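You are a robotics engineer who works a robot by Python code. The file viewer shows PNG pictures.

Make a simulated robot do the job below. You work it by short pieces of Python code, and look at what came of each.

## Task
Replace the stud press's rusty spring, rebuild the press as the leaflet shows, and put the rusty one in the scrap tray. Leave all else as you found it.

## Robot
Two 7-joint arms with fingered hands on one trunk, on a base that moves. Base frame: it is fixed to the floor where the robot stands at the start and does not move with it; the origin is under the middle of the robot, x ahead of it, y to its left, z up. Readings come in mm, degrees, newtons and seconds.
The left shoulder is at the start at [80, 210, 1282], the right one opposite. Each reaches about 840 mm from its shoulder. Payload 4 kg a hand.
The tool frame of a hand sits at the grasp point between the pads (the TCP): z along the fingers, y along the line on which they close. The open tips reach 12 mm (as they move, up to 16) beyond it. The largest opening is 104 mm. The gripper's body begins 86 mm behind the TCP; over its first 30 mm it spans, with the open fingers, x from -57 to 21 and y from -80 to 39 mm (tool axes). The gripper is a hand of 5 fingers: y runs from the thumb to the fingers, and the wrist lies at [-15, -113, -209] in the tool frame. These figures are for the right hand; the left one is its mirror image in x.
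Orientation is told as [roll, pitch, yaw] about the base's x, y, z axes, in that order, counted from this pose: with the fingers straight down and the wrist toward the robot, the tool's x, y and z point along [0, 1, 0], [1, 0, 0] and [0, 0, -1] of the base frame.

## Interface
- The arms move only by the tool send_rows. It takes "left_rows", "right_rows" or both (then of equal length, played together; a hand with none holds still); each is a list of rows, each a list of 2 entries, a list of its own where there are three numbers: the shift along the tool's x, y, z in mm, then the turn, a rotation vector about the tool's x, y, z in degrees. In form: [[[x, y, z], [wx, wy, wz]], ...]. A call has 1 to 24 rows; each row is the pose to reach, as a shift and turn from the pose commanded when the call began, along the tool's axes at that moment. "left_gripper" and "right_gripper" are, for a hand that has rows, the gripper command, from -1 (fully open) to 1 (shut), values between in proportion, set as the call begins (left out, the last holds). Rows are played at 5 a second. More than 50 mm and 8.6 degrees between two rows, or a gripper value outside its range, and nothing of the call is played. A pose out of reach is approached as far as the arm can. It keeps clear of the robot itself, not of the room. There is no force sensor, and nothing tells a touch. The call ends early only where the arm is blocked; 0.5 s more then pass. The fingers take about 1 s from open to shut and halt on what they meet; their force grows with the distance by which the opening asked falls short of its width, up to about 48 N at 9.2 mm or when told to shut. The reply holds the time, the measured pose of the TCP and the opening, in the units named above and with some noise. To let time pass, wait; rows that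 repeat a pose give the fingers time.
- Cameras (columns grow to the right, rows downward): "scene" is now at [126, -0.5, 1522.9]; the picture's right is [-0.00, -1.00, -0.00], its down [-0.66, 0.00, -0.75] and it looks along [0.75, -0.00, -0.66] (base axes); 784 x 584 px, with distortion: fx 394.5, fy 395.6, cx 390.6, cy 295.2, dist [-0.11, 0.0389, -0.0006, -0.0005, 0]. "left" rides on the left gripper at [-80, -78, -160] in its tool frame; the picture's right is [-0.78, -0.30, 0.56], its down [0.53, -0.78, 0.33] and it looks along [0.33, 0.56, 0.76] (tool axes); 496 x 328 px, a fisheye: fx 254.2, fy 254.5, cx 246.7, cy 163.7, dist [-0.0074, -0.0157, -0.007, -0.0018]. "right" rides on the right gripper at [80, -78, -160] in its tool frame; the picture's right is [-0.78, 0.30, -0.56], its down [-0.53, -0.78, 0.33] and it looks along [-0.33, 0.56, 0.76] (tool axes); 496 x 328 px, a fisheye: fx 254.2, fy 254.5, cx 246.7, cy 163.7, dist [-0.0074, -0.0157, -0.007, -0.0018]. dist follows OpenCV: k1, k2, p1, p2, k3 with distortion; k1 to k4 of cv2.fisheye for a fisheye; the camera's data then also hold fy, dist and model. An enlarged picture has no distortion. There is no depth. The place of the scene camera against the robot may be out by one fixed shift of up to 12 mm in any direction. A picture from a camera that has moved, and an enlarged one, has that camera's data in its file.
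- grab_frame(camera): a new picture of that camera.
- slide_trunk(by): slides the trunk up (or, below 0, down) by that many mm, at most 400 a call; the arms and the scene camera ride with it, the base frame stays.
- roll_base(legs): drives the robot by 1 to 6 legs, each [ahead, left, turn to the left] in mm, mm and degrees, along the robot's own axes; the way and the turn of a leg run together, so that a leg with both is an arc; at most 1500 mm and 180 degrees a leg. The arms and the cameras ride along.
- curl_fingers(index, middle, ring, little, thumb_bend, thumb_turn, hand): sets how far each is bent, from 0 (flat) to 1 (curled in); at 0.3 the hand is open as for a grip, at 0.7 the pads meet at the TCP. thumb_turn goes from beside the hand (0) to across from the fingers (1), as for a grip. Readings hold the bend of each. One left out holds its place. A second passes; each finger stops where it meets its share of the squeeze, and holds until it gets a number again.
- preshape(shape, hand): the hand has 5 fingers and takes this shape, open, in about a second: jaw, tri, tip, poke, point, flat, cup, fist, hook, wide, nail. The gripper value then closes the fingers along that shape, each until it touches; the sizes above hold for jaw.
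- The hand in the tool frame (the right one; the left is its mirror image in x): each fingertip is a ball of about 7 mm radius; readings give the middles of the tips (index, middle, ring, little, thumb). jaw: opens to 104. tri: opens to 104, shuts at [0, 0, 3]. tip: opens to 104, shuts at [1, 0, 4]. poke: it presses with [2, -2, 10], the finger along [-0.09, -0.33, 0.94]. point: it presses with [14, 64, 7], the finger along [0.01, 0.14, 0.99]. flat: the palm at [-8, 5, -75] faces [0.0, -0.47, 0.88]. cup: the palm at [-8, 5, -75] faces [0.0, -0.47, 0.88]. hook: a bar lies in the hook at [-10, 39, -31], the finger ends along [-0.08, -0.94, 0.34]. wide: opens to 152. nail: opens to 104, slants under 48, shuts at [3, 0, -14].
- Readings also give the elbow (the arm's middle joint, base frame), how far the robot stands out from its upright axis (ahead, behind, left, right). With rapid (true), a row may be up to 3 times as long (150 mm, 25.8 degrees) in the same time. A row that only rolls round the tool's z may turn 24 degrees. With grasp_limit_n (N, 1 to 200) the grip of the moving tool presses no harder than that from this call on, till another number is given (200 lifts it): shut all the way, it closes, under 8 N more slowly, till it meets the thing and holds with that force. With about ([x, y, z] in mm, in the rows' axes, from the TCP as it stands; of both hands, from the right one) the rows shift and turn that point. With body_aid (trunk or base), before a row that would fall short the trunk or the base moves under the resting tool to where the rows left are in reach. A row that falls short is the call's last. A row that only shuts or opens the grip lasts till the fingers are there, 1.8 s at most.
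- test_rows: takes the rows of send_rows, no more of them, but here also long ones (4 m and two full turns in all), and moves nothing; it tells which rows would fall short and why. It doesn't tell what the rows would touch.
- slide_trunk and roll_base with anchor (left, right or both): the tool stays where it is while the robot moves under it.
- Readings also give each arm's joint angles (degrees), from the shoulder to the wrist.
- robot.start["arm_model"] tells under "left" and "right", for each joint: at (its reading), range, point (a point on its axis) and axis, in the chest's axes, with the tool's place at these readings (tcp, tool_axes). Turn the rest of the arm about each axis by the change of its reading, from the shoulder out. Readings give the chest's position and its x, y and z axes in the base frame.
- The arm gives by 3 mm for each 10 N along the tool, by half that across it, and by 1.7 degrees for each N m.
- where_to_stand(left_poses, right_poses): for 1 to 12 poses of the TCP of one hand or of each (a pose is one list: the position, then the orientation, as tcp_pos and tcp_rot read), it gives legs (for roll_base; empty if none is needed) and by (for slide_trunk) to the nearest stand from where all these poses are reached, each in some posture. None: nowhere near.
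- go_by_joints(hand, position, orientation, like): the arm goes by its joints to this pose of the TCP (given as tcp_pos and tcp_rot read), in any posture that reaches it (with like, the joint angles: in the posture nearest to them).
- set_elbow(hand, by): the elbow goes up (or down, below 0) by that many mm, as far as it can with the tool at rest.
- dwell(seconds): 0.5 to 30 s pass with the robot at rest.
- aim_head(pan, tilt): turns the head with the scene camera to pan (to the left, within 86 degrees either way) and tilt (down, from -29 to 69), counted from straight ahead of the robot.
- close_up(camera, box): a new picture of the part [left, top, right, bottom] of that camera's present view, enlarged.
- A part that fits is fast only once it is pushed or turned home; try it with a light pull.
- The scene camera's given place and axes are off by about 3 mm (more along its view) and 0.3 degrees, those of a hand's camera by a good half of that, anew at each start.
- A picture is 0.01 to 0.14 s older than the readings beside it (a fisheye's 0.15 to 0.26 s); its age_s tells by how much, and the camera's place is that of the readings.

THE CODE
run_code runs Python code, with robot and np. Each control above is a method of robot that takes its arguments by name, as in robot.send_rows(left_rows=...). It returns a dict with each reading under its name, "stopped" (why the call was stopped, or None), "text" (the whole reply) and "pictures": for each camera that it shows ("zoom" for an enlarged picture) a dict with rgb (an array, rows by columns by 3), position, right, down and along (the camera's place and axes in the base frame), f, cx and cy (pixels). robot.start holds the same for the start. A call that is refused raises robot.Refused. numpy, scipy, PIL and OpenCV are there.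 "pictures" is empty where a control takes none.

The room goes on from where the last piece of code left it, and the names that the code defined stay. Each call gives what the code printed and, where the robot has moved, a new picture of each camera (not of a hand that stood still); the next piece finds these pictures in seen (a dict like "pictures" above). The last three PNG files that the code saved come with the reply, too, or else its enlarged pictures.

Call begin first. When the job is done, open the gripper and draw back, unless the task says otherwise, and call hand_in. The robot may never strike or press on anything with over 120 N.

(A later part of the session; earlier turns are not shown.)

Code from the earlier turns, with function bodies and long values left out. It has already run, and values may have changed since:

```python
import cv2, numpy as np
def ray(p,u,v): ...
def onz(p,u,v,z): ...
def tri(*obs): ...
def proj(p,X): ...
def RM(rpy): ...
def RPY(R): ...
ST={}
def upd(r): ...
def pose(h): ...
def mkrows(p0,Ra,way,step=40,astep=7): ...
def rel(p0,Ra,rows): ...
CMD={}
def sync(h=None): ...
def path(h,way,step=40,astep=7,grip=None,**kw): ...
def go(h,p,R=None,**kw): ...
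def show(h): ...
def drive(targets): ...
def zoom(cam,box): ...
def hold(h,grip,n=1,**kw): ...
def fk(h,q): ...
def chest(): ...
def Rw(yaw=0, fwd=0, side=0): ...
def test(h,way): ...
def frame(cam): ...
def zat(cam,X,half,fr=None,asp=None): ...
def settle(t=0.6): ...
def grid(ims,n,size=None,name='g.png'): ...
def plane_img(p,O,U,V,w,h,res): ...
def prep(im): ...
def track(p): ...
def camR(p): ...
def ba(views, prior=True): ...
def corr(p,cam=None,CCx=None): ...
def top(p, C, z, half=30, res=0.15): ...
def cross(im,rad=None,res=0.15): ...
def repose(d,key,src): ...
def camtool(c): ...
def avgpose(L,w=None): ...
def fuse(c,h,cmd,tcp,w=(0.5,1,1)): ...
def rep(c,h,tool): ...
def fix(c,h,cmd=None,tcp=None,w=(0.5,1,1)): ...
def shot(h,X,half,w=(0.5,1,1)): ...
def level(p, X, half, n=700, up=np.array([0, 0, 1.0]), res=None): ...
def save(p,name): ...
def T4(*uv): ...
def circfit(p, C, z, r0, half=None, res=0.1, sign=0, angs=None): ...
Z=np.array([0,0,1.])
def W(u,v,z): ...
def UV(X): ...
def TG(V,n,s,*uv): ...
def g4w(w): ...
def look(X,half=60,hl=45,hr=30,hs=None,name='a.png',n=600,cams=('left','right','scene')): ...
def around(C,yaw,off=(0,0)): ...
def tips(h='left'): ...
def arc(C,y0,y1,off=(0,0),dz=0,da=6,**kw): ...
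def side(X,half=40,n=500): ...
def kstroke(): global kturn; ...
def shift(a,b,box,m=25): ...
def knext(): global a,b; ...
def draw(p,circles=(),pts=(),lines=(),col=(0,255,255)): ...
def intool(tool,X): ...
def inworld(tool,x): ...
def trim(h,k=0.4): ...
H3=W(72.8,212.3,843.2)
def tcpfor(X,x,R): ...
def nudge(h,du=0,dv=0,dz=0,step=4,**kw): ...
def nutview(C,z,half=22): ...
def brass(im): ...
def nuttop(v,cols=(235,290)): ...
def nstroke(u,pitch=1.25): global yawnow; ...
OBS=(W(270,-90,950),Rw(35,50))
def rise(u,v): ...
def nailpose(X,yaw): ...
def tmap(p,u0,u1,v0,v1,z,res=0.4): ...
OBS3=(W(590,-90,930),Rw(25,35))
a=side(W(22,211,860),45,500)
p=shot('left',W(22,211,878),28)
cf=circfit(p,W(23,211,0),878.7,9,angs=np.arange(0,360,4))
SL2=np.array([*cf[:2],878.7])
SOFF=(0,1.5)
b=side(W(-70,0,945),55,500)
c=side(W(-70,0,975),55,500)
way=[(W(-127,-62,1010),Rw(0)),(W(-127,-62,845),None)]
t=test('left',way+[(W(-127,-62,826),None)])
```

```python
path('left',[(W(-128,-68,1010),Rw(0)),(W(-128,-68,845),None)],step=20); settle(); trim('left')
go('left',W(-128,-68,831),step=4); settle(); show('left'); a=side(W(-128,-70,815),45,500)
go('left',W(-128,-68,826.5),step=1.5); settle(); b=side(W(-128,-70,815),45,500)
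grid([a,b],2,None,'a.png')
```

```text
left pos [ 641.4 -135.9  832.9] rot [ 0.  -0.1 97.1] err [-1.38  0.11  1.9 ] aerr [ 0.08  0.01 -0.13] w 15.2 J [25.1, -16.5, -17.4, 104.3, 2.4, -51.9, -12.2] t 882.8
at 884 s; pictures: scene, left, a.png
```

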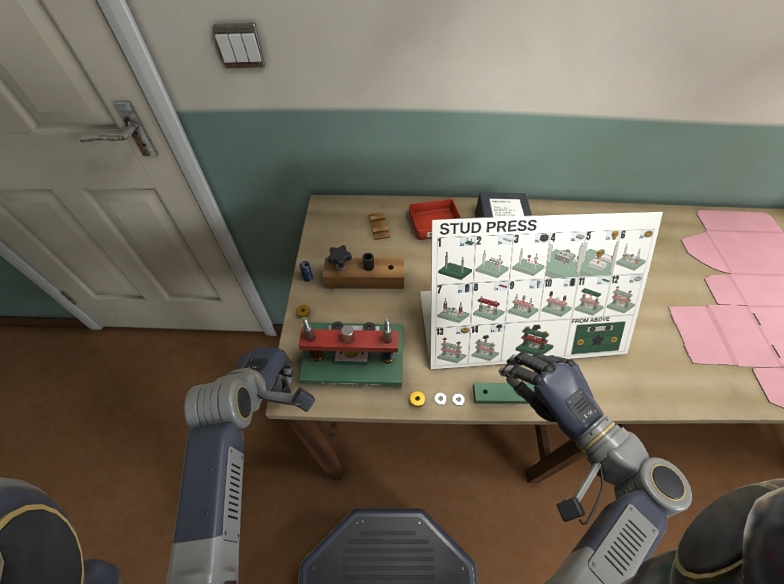

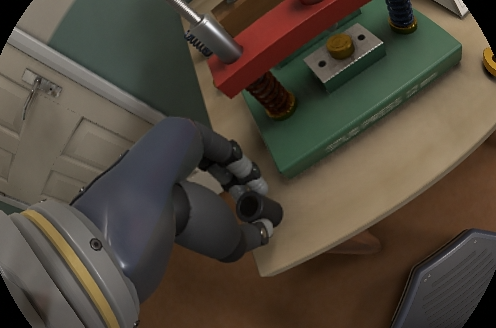

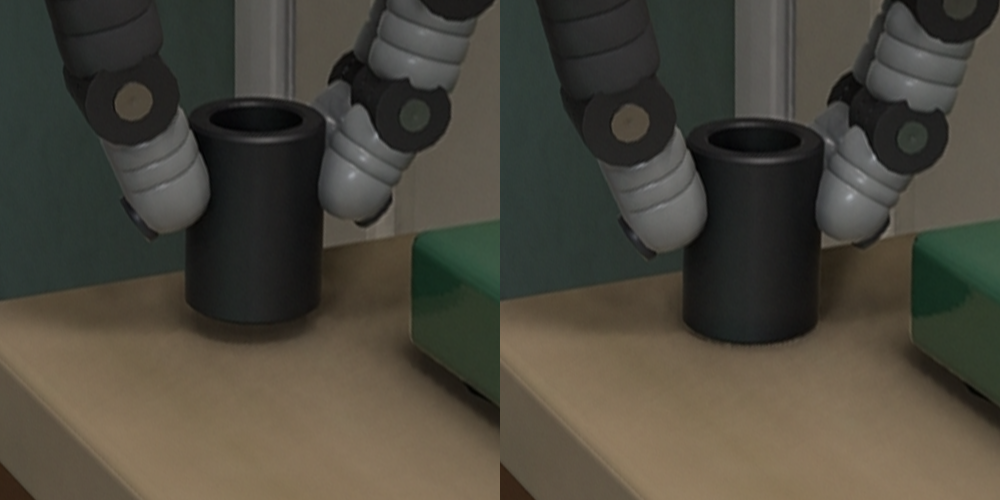

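```python
hold('left',g4w(40),4); settle()
nudge('left',dz=35,step=7); settle()
p=shot('left',W(-128,-70,835),28); cf=circfit(p,W(-128,-70,0),835.7,8.8); print(UV([*cf[:2],0]),cf[2]); SL1=np.array([*cf[:2],835.7])
c=cross(top(p,SL1,835.7,25,0.1),[9,12.4],0.1); save(c,'b.png')
path('left',[(W(-128,-68,1010),None),(W(0,0,1010),Rw(-45))],step=30); settle(); trim('left')
go('left',*around(W(0,0,955),-45,SOFF),step=12); settle(); trim('left')
go('left',*around(W(0,0,922),-45,SOFF),step=7); settle(); show('left')
V=look(W(0,0,915),55,cams=('left','right'))
```

```text
[-129.14  -68.44    0.  ] 8.49196060610771
left pos [761.5 -51.3 922.6] rot [ 0.1 -0.1 52.2] err [-0.52 -0.19  0.6 ] aerr [ 0.14  0.02 -0.1 ] w 38.2 J [17.6, 12.6, -30.9, 98.4, 25.4, -76.7, -30.2] t 896.2
at 896 s; pictures: scene, left, b.png, a.png
```

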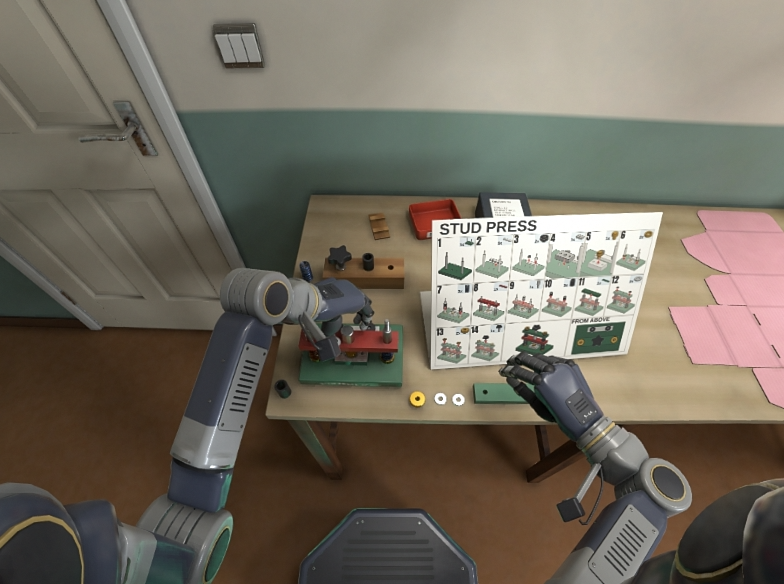

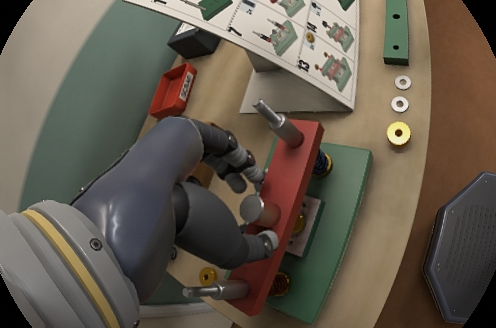

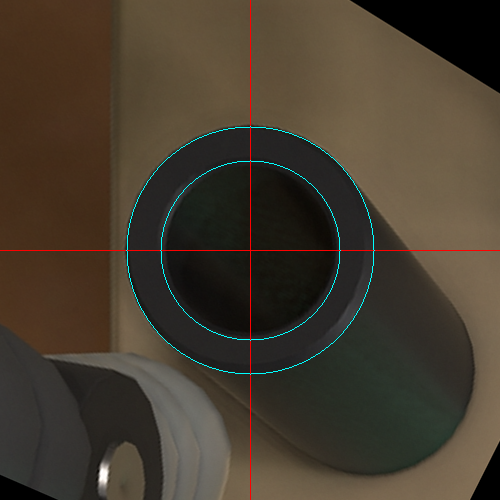

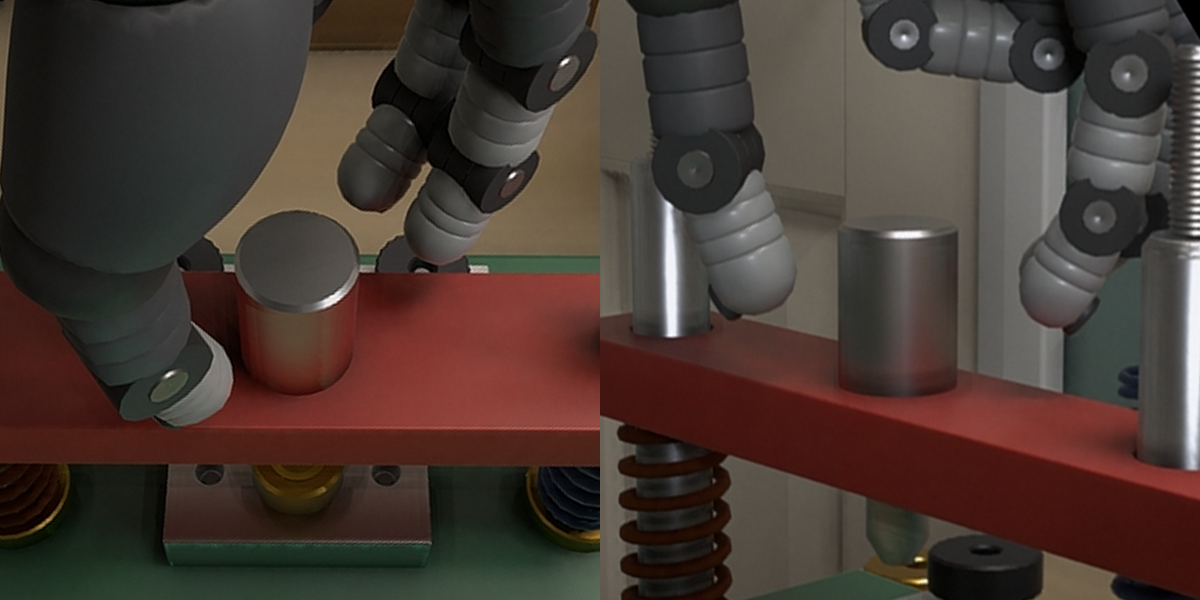

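```python
hold('left',1,5,grasp_limit_n=12); settle(); print(tips(),ST['left_grip_width'])
a=side(W(0,0,905),50,500)
nudge('left',dz=6,step=1.5); settle(); b=side(W(0,0,905),50,500); show('left'); print(tips())
grid([a,b],2,None,'a.png')
```

```text
[[-9.5, 10.8, 3.4], [9.1, 11.9, 4.0], [0.1, -17.0, 2.5]] 11.9
left pos [763.  -50.6 929.2] rot [ 0.   0.  52.2] err [0.98 0.51 1.2 ] aerr [ 0.   0.  -0.1] w 11.8 J [17.5, 13.1, -30.9, 99.0, 25.5, -77.7, -29.6] t 900.6
[[-9.5, 10.8, 3.4], [9.1, 11.9, 4.0], [0.1, -17.0, 2.5]]
at 901 s; pictures: scene, left, a.png
```

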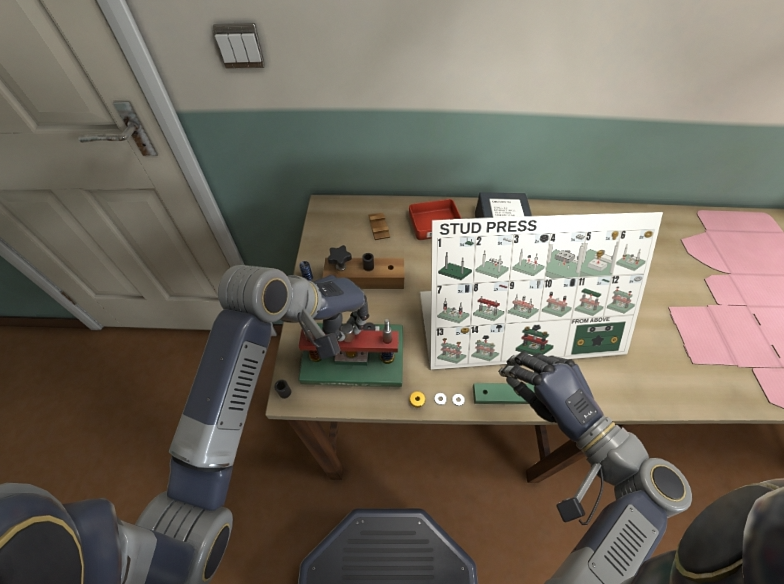

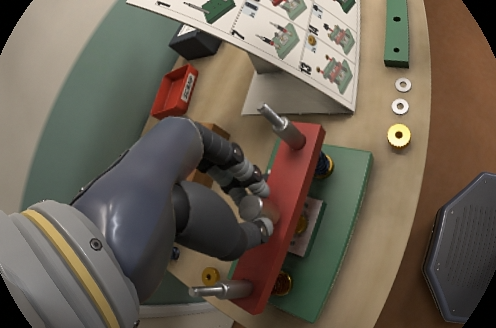

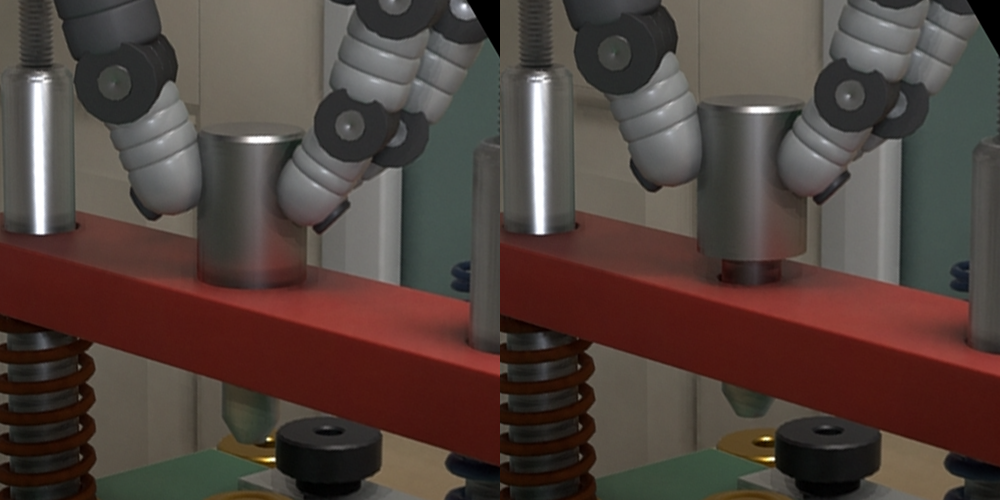

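```python
nudge('left',dz=45,step=3); settle(); show('left'); print(tips())
V=look(W(0,0,930),45)
print(UV(V[0]['tool'][0]))
```

```text
left pos [762.3 -51.5 973.6] rot [ 0.1 -0.1 52.2] err [ 0.28 -0.39  0.6 ] aerr [ 0.14  0.02 -0.1 ] w 12.3 J [16.3, 17.9, -30.2, 103.6, 26.8, -85.2, -24.9] t 904.5
[[-9.5, 10.8, 3.4], [8.9, 12.6, 3.8], [1.1, -16.9, 2.9]]
[  1.3    0.7  973.07]
at 905 s; pictures: scene, left, a.png
```

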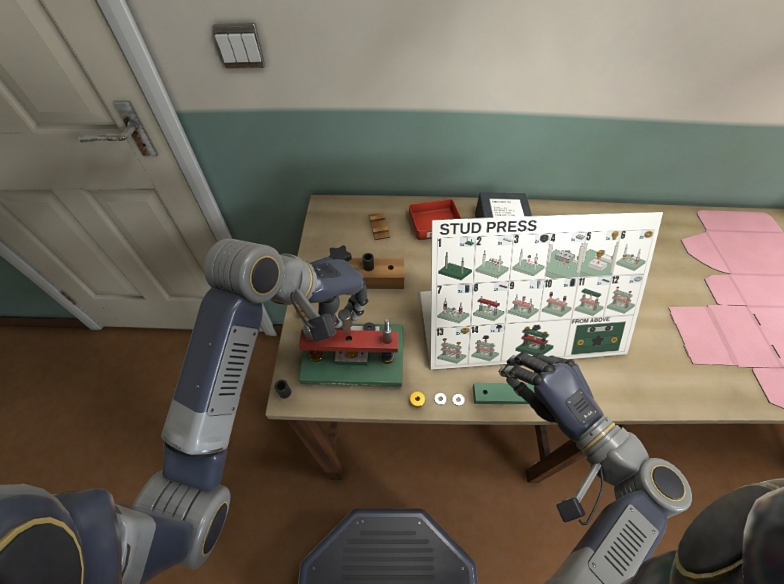

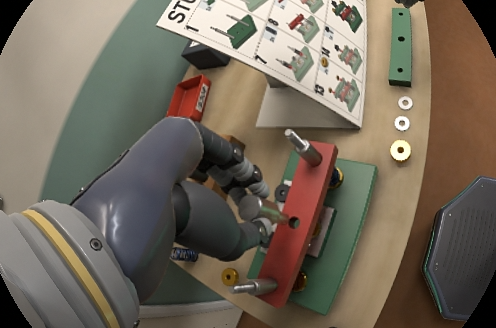

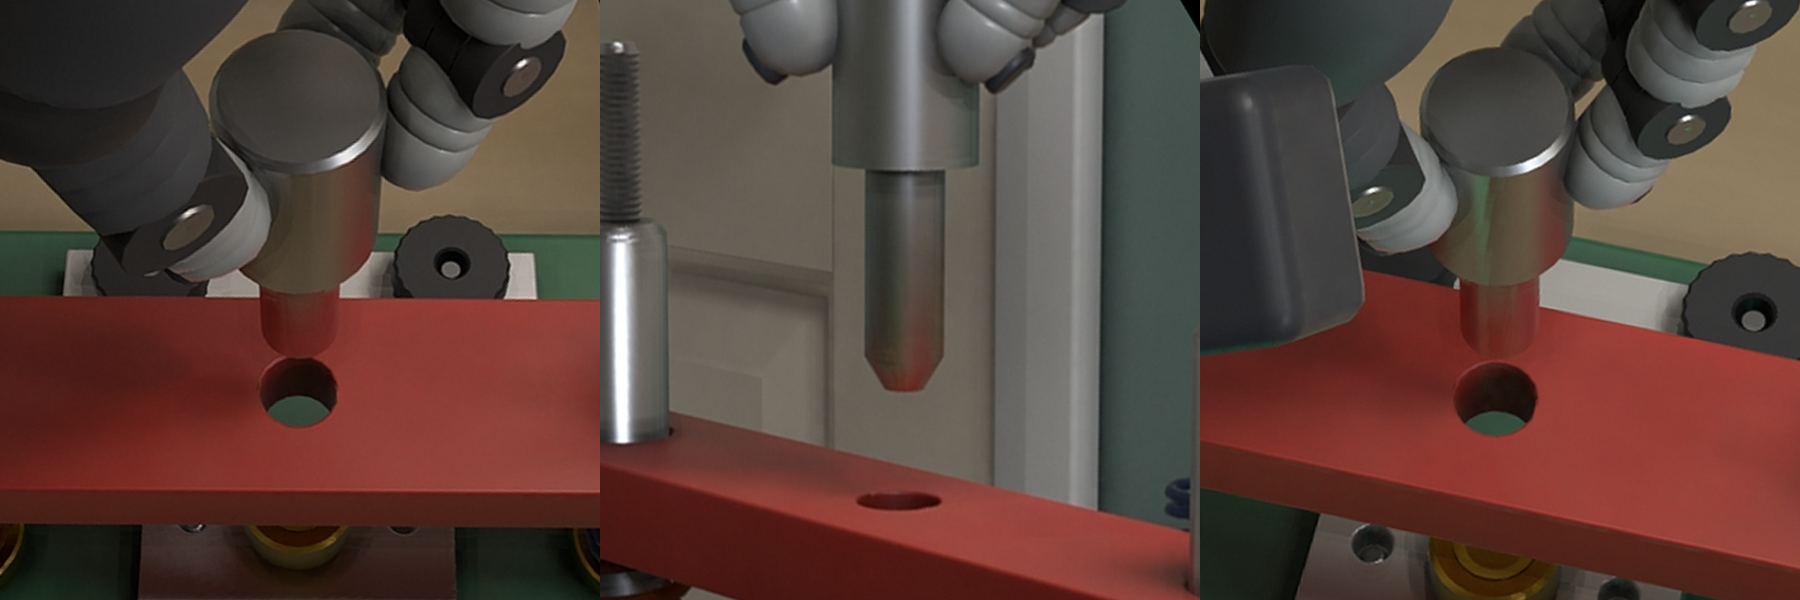

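```python
PT=intool(V[0]['tool'],W(0.1,0.9,916.7)); print(PT)
R=Rw(-45)
way=[(W(0,0,1035),R),(W(10,130,1035),R),(W(25,212,1000),R),(tcpfor(H3+Z*60,PT,R),R)]
t=test('left',way+[(tcpfor(H3-Z*35,PT,R),R)]); print(t.split('\n')[0])
if t.startswith('every'):
    path('left',way,step=20); settle(); trim('left')
    go('left',tcpfor(H3+Z*8,PT,R),step=10); settle(); show('left')
    pl=shot('left',H3+Z*5,24); ps=shot('scene',H3,30); pr=shot('right',H3,22)
    tip=inworld(pl['tool'],PT); print('tip',UV(tip))
    grid([draw(level(p,H3+Z*5,30,600),[(tip,3.2),(tip+Z*5,6),(H3,6.5)]) for p in(pl,pr,ps)],3,None,'a.png')
```

```text
[ 0.89 -0.78 56.37]
every row is in reach
left pos [808.1 168.5 908.4] rot [ 0.   0.  52.2] err [0.59 0.9  0.83] aerr [-0.02 -0.01 -0.08] w 12.4 J [-7.2, 56.1, -23.8, 30.4, 39.9, -52.1, -35.0] t 911.7
tip [ 73.32 212.58 851.14]
at 912 s; pictures: scene, left, a.png
```

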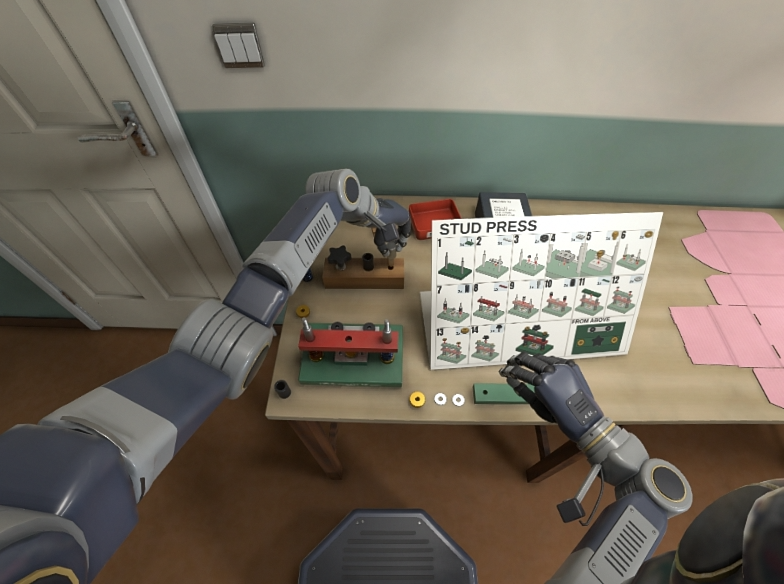

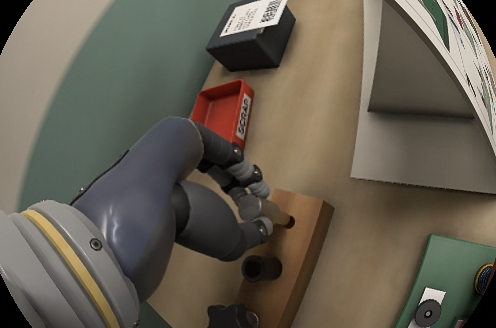

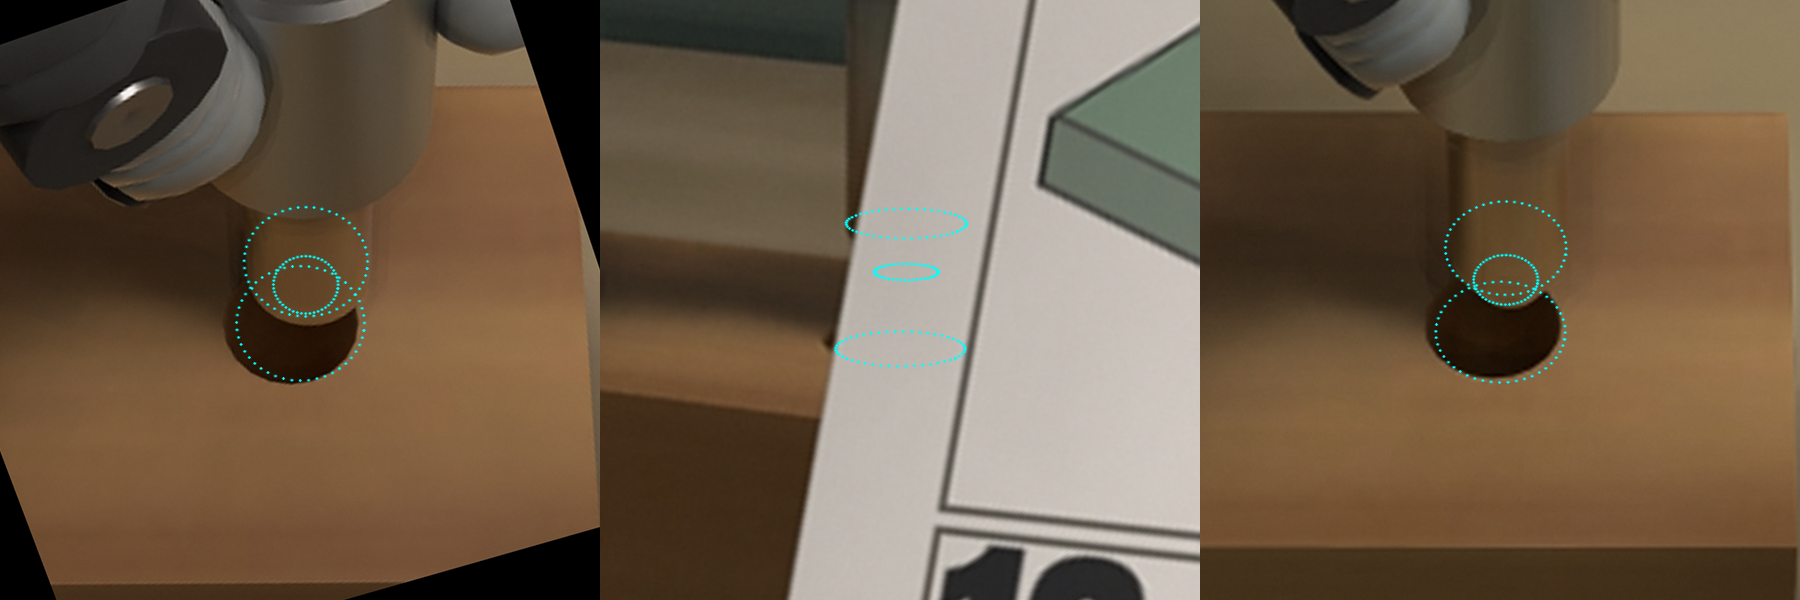

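```python
nudge('left',-1.6,0.3,0); nudge('left',dz=-20,step=2.5); settle(); show('left')
a=level(shot('scene',H3+Z*15,30),H3+Z*15,45,500)
nudge('left',dz=-20.5,step=2.5); settle(); show('left'); print(tips())
b=level(shot('scene',H3+Z*15,30),H3+Z*15,45,500)
grid([a,b,level(shot('left',H3+Z*15,50),H3+Z*15,45,500)],3,None,'a.png')
```

```text
left pos [805.9 167.7 887.7] rot [ 0.   0.  52.2] err [0.01 0.01 0.13] aerr [-0.02 -0.01 -0.08] w 12.4 J [-8.1, 56.3, -22.8, 25.6, 41.3, -48.6, -38.3] t 914.8
left pos [805.4 167.7 867.6] rot [ 0.   0.  52.2] err [-0.49  0.01  0.53] aerr [-0.02 -0.01 -0.08] w 12.4 J [-9.5, 57.2, -21.6, 19.8, 43.2, -45.0, -42.0] t 917.3
[[-9.5, 10.8, 3.4], [8.9, 12.6, 3.8], [-0.1, -17.2, 3.3]]
at 917 s; pictures: scene, left, a.png
```

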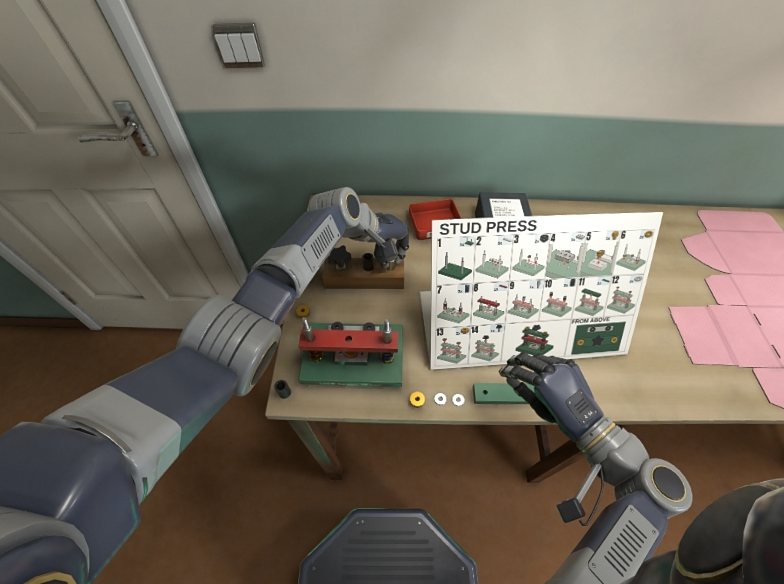

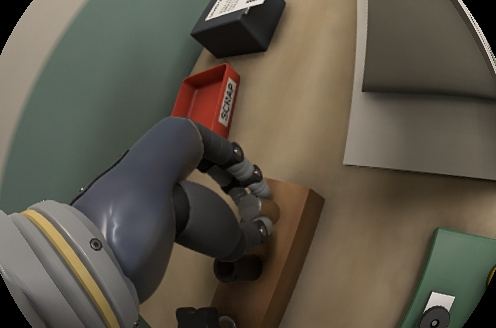

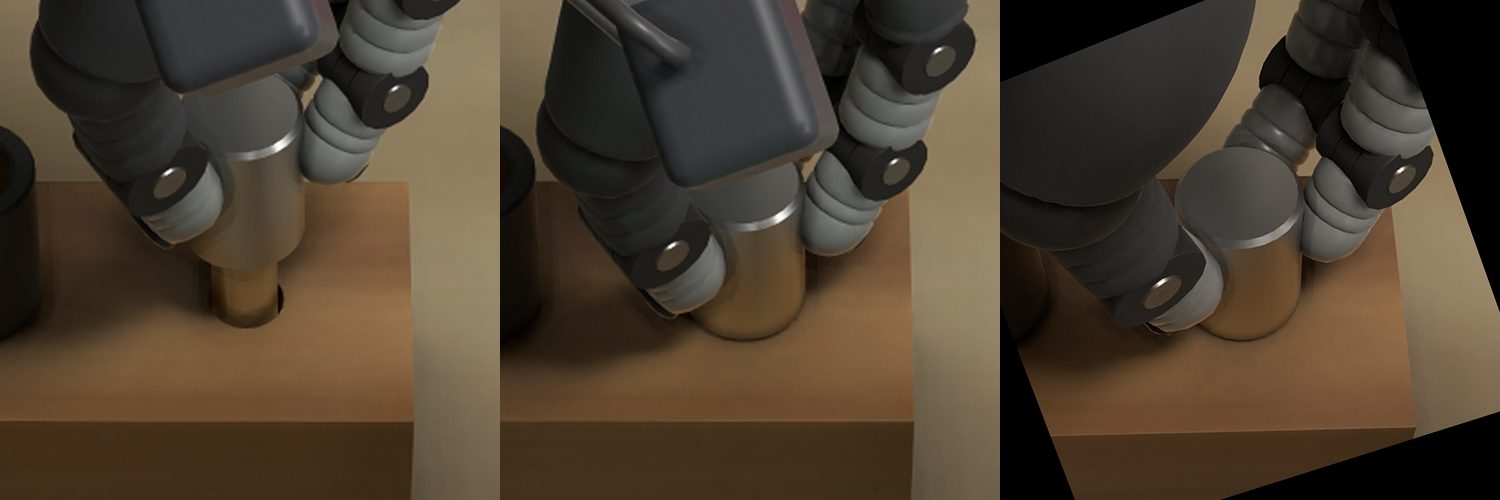

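```python
PUNCHPOSE=CMD['left']
hold('left',g4w(34),4); settle(); nudge('left',dz=40,step=7); settle()
c=level(shot('left',H3+Z*25,50),H3+Z*25,45,500); save(c,'b.png')
R=Rw(-45)
path('left',[(W(72,212,960),R),(W(25,212,1000),R),(W(10,130,1020),R),(W(0,0,1020),Rw(0))],step=30,grip=g4w(52)); settle(); trim('left')
go('left',W(0,0,940),step=15); settle(); trim('left')
p=shot('left',W(20,0,899),90); save(tmap(p,-100,100,-40,40,899,0.15),'c.png'); print(UV(p['tool'][0]))
go('left',W(0,0,896.5),step=7); settle(); show('left')
V=look(W(0,0,915),95,cams=('left','right'),n=700)
```

```text
[ -0.31  -0.43 939.8 ]
left pos [761.2 -52.6 897.5] rot [ 0.  -0.1 97.2] err [ 0.1 -0.3  1. ] aerr [ 0.05  0.03 -0.05] w 50.7 J [4.6, 5.9, -31.7, 99.4, -13.4, -71.0, 27.3] t 930.5
at 931 s; pictures: scene, left, b.png, c.png, a.png
```

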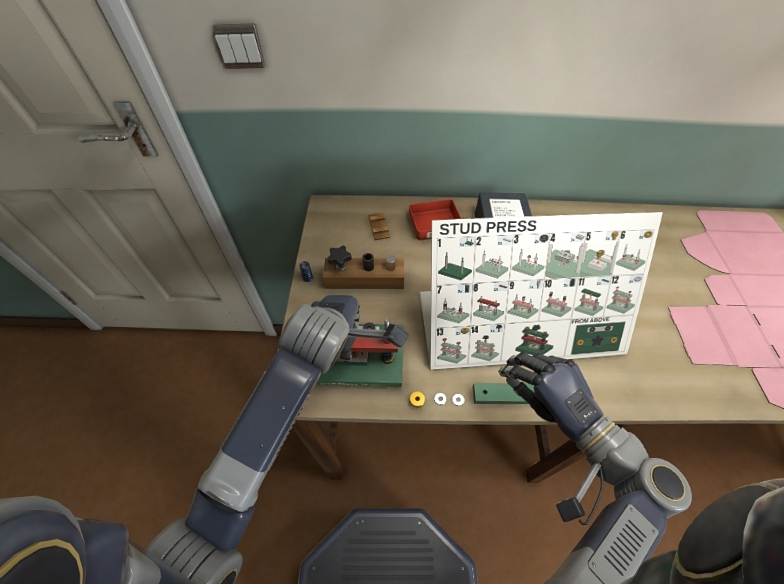

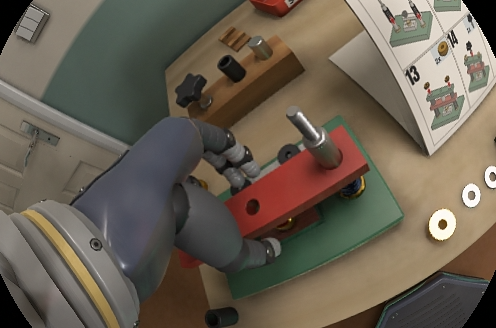

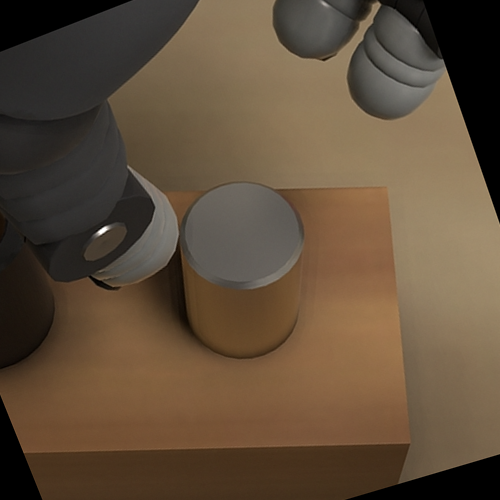

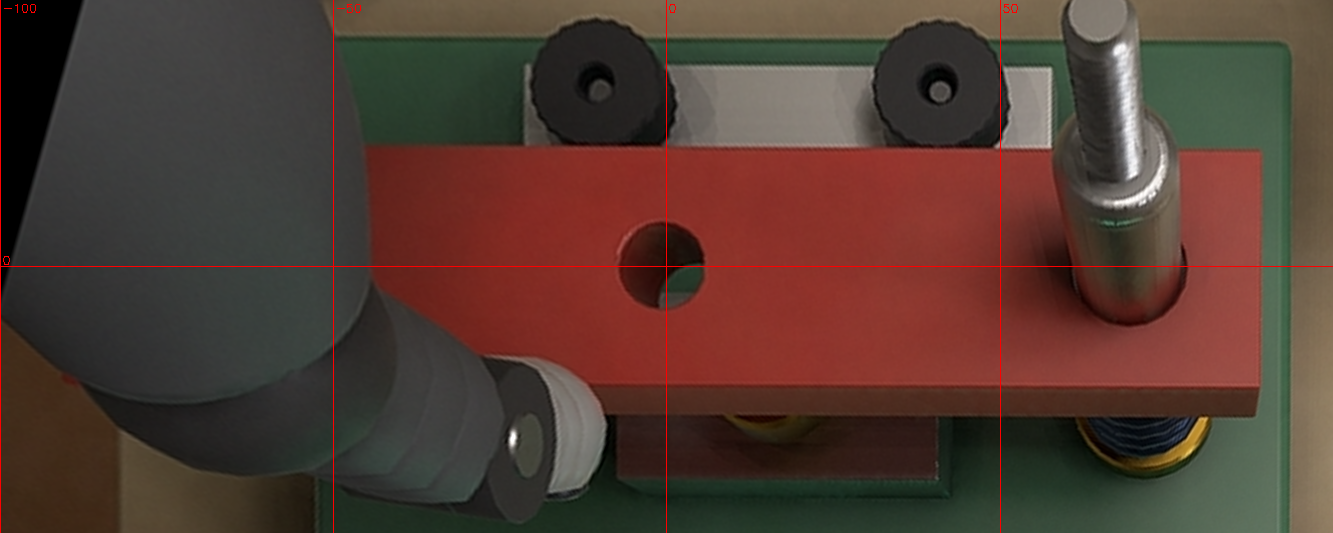

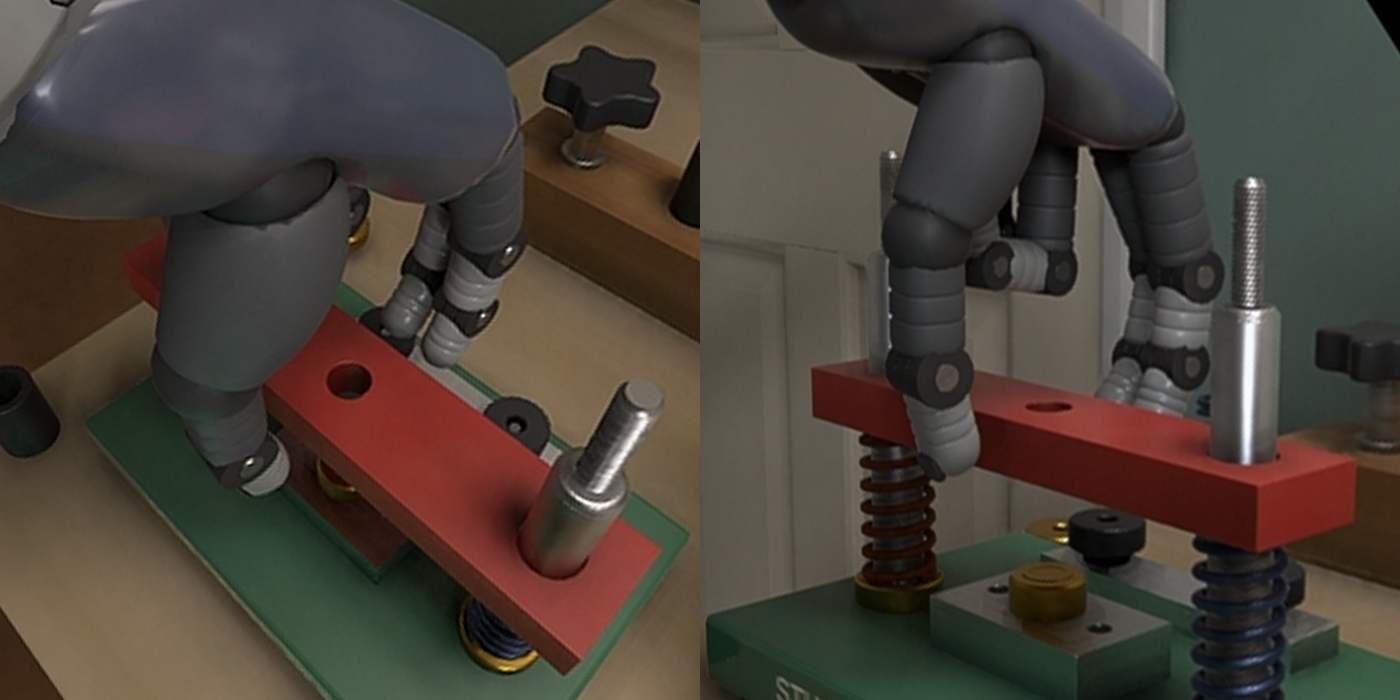

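```python
hold('left',1,5,grasp_limit_n=30); settle(); show('left'); print(tips())
nudge('left',dz=15,step=1.5); settle(); show('left'); a=side(W(0,0,920),100,700)
if abs(pose('left')[0][2]-CMD['left'][0][2])<3.5:
    nudge('left',dz=20,step=1.5); settle(); show('left')
b=side(W(0,0,920),100,700)
grid([a,b],2,None,'a.png')
```

```text
left pos [761.2 -52.5 897. ] rot [ 0.   0.  97.2] err [ 0.1 -0.2  0.5] aerr [-0.05  0.01 -0.05] w 25.7 J [4.6, 5.9, -31.7, 99.4, -13.4, -71.0, 27.4] t 933.3
[[-7.9, 20.9, 3.9], [7.9, 20.9, 3.4], [0.0, -22.5, 2.8]]
left pos [761.1 -51.  911.7] rot [ 0.   0.  97.2] err [0.  1.3 0.2] aerr [-0.05  0.01 -0.05] w 26.0 J [4.3, 7.0, -31.6, 101.4, -12.7, -74.0, 26.9] t 936.2
left pos [760.4 -51.8 930.8] rot [ 0.  -0.1 97.2] err [-0.7  0.5 -0.7] aerr [ 0.05  0.03 -0.05] w 24.9 J [3.7, 8.9, -31.6, 103.8, -11.8, -78.1, 26.7] t 939.9
at 940 s; pictures: scene, left, a.png
```

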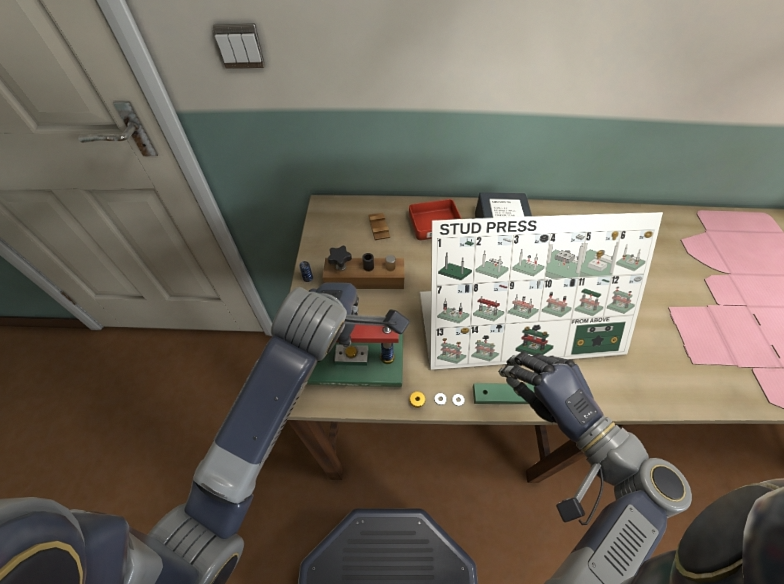

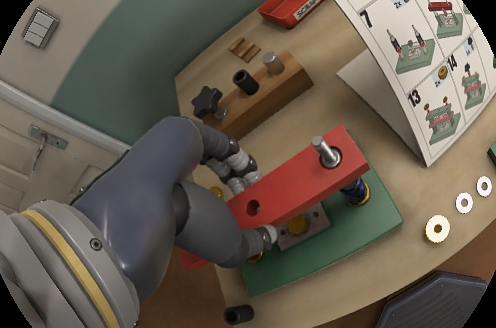

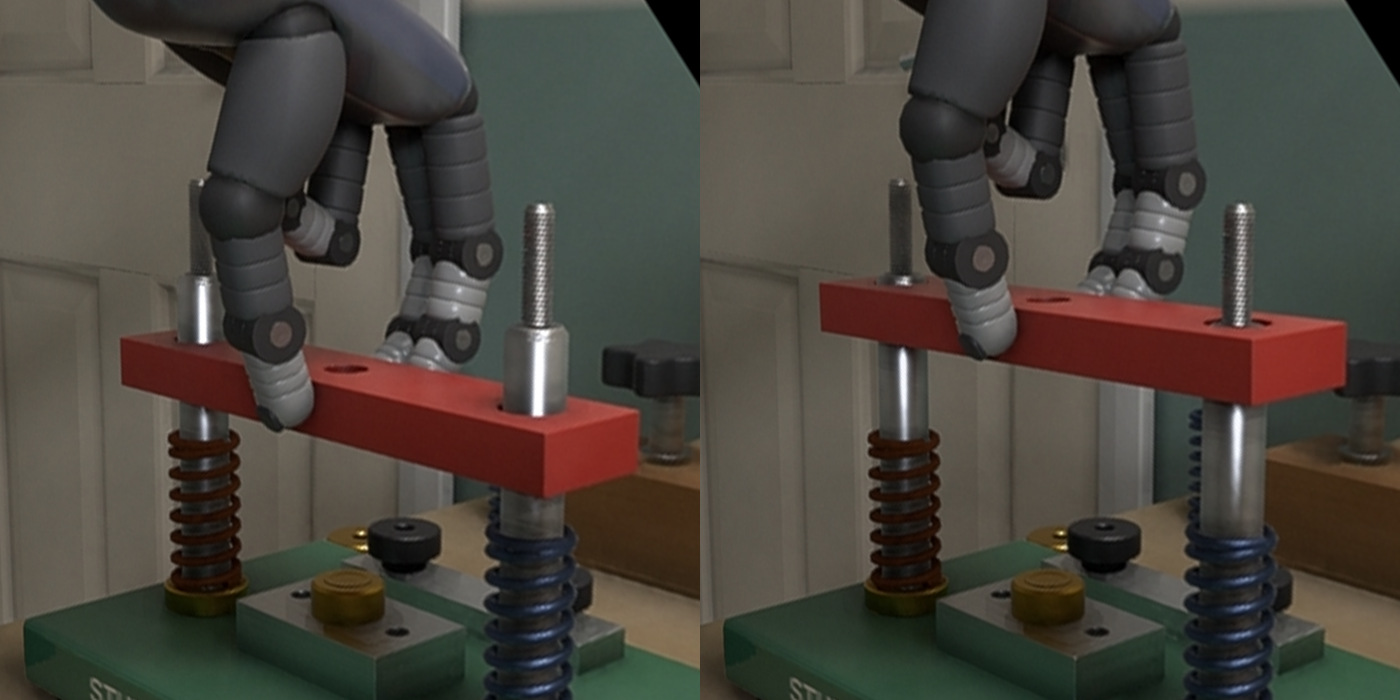

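```python
nudge('left',dz=66,step=3); settle(); show('left'); print(tips())
a=side(W(0,0,960),100,700); print(UV(fuse(frame('left'),'left',CMD['left'],pose('left'))[0]))
go('right',*OBS3); settle(); trim('right')
path('left',[(W(0,-65,1000),None),(W(328,-65,1000),None),(W(328,-65,860),None)],step=18); settle(); trim('left')
go('left',W(328,-65.3,836),step=5); settle(); show('left'); print(tips())
b=side(W(328,-65,820),110,700)
grid([a,b],2,None,'a.png')
```

```text
left pos [761.7 -52.3 997. ] rot [ 0.  -0.1 97.2] err [ 0.6  0.  -0.5] aerr [ 0.05  0.03 -0.05] w 24.6 J [3.7, 17.7, -33.3, 110.3, -7.9, -92.3, 27.3] t 945.1
[[-7.9, 20.9, 3.9], [7.9, 20.9, 3.4], [-0.6, -22.3, 3.6]]
[  0.49   0.64 996.67]
left pos [1095.5  -75.4  836.2] rot [ 0.1 -0.1 97.2] err [ 0.76 -0.01  0.2 ] aerr [ 0.06  0.11 -0.03] w 23.3 J [-53.2, 46.0, -39.3, 37.6, -10.2, -71.4, 85.8] t 958.1
[[-8.3, 21.2, 4.1], [7.3, 21.9, 3.6], [-1.4, -23.0, 2.7]]
at 958 s; pictures: scene, right, left, a.png
```

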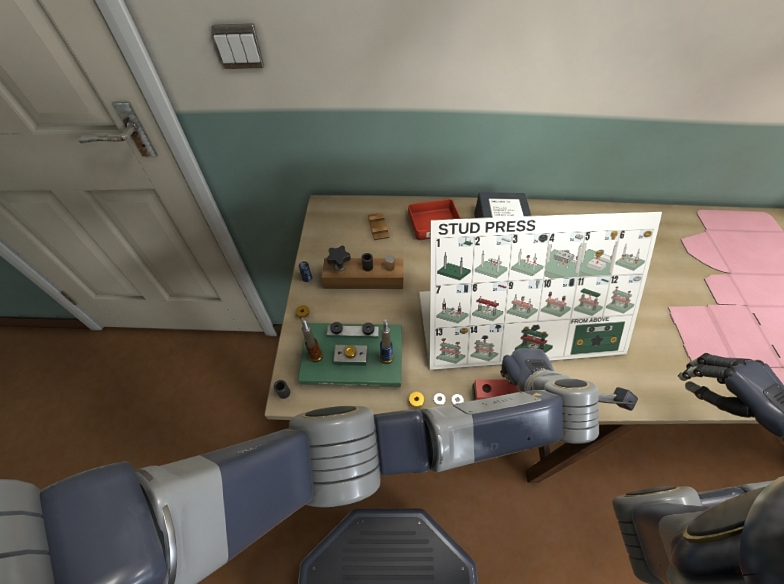

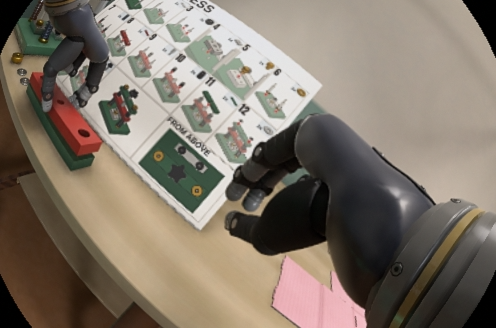

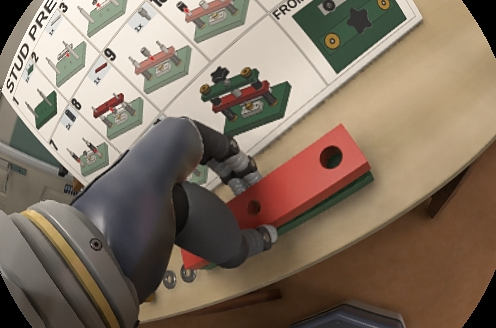

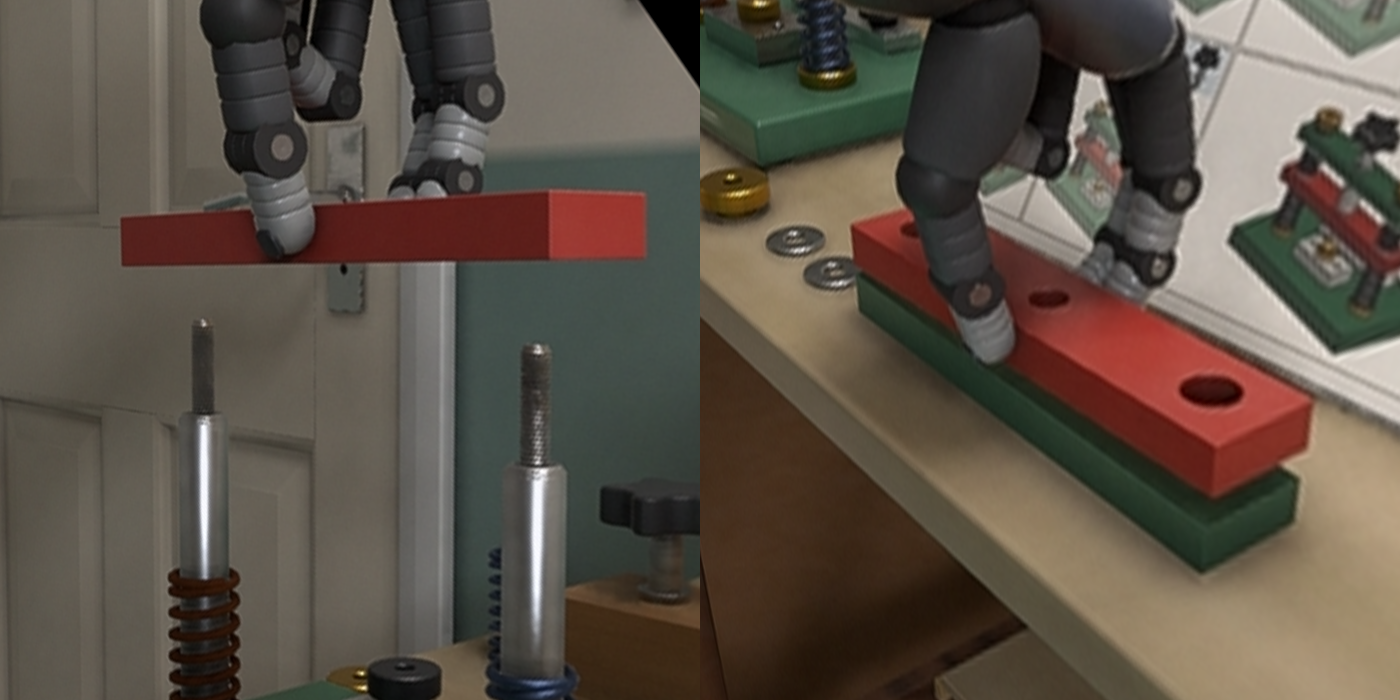

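```python
go('left',W(328,-65.3,827),step=1.5); settle(); a=side(W(328,-65,820),110,600); show('left')
hold('left',g4w(50),4); settle()
nudge('left',dz=35,step=8); settle(); b=side(W(328,-65,820),110,600)
p=shot('left',W(360,-65,830),80); save(tmap(p,230,430,-110,-20,830.5,0.2),'b.png')
grid([a,b],2,None,'a.png')
path('left',[(W(328,-65,1010),None),(W(-70,-65,1010),None),(W(-70,0,1010),Rw(-10))],step=35,grip=g4w(42))
go('right',*OBS); settle(); trim('right'); trim('left')
c=side(W(-70,0,900),80,600); save(c,'c.png')
```

```text
left pos [1095.8  -75.7  829.5] rot [ 0.  -0.2 97.3] err [ 1.06 -0.31  2.5 ] aerr [0.17 0.02 0.07] w 24.0 J [-53.9, 46.2, -39.3, 35.6, -10.5, -69.9, 86.8] t 960.2
at 972 s; pictures: scene, right, left, b.png, a.png, c.png
```

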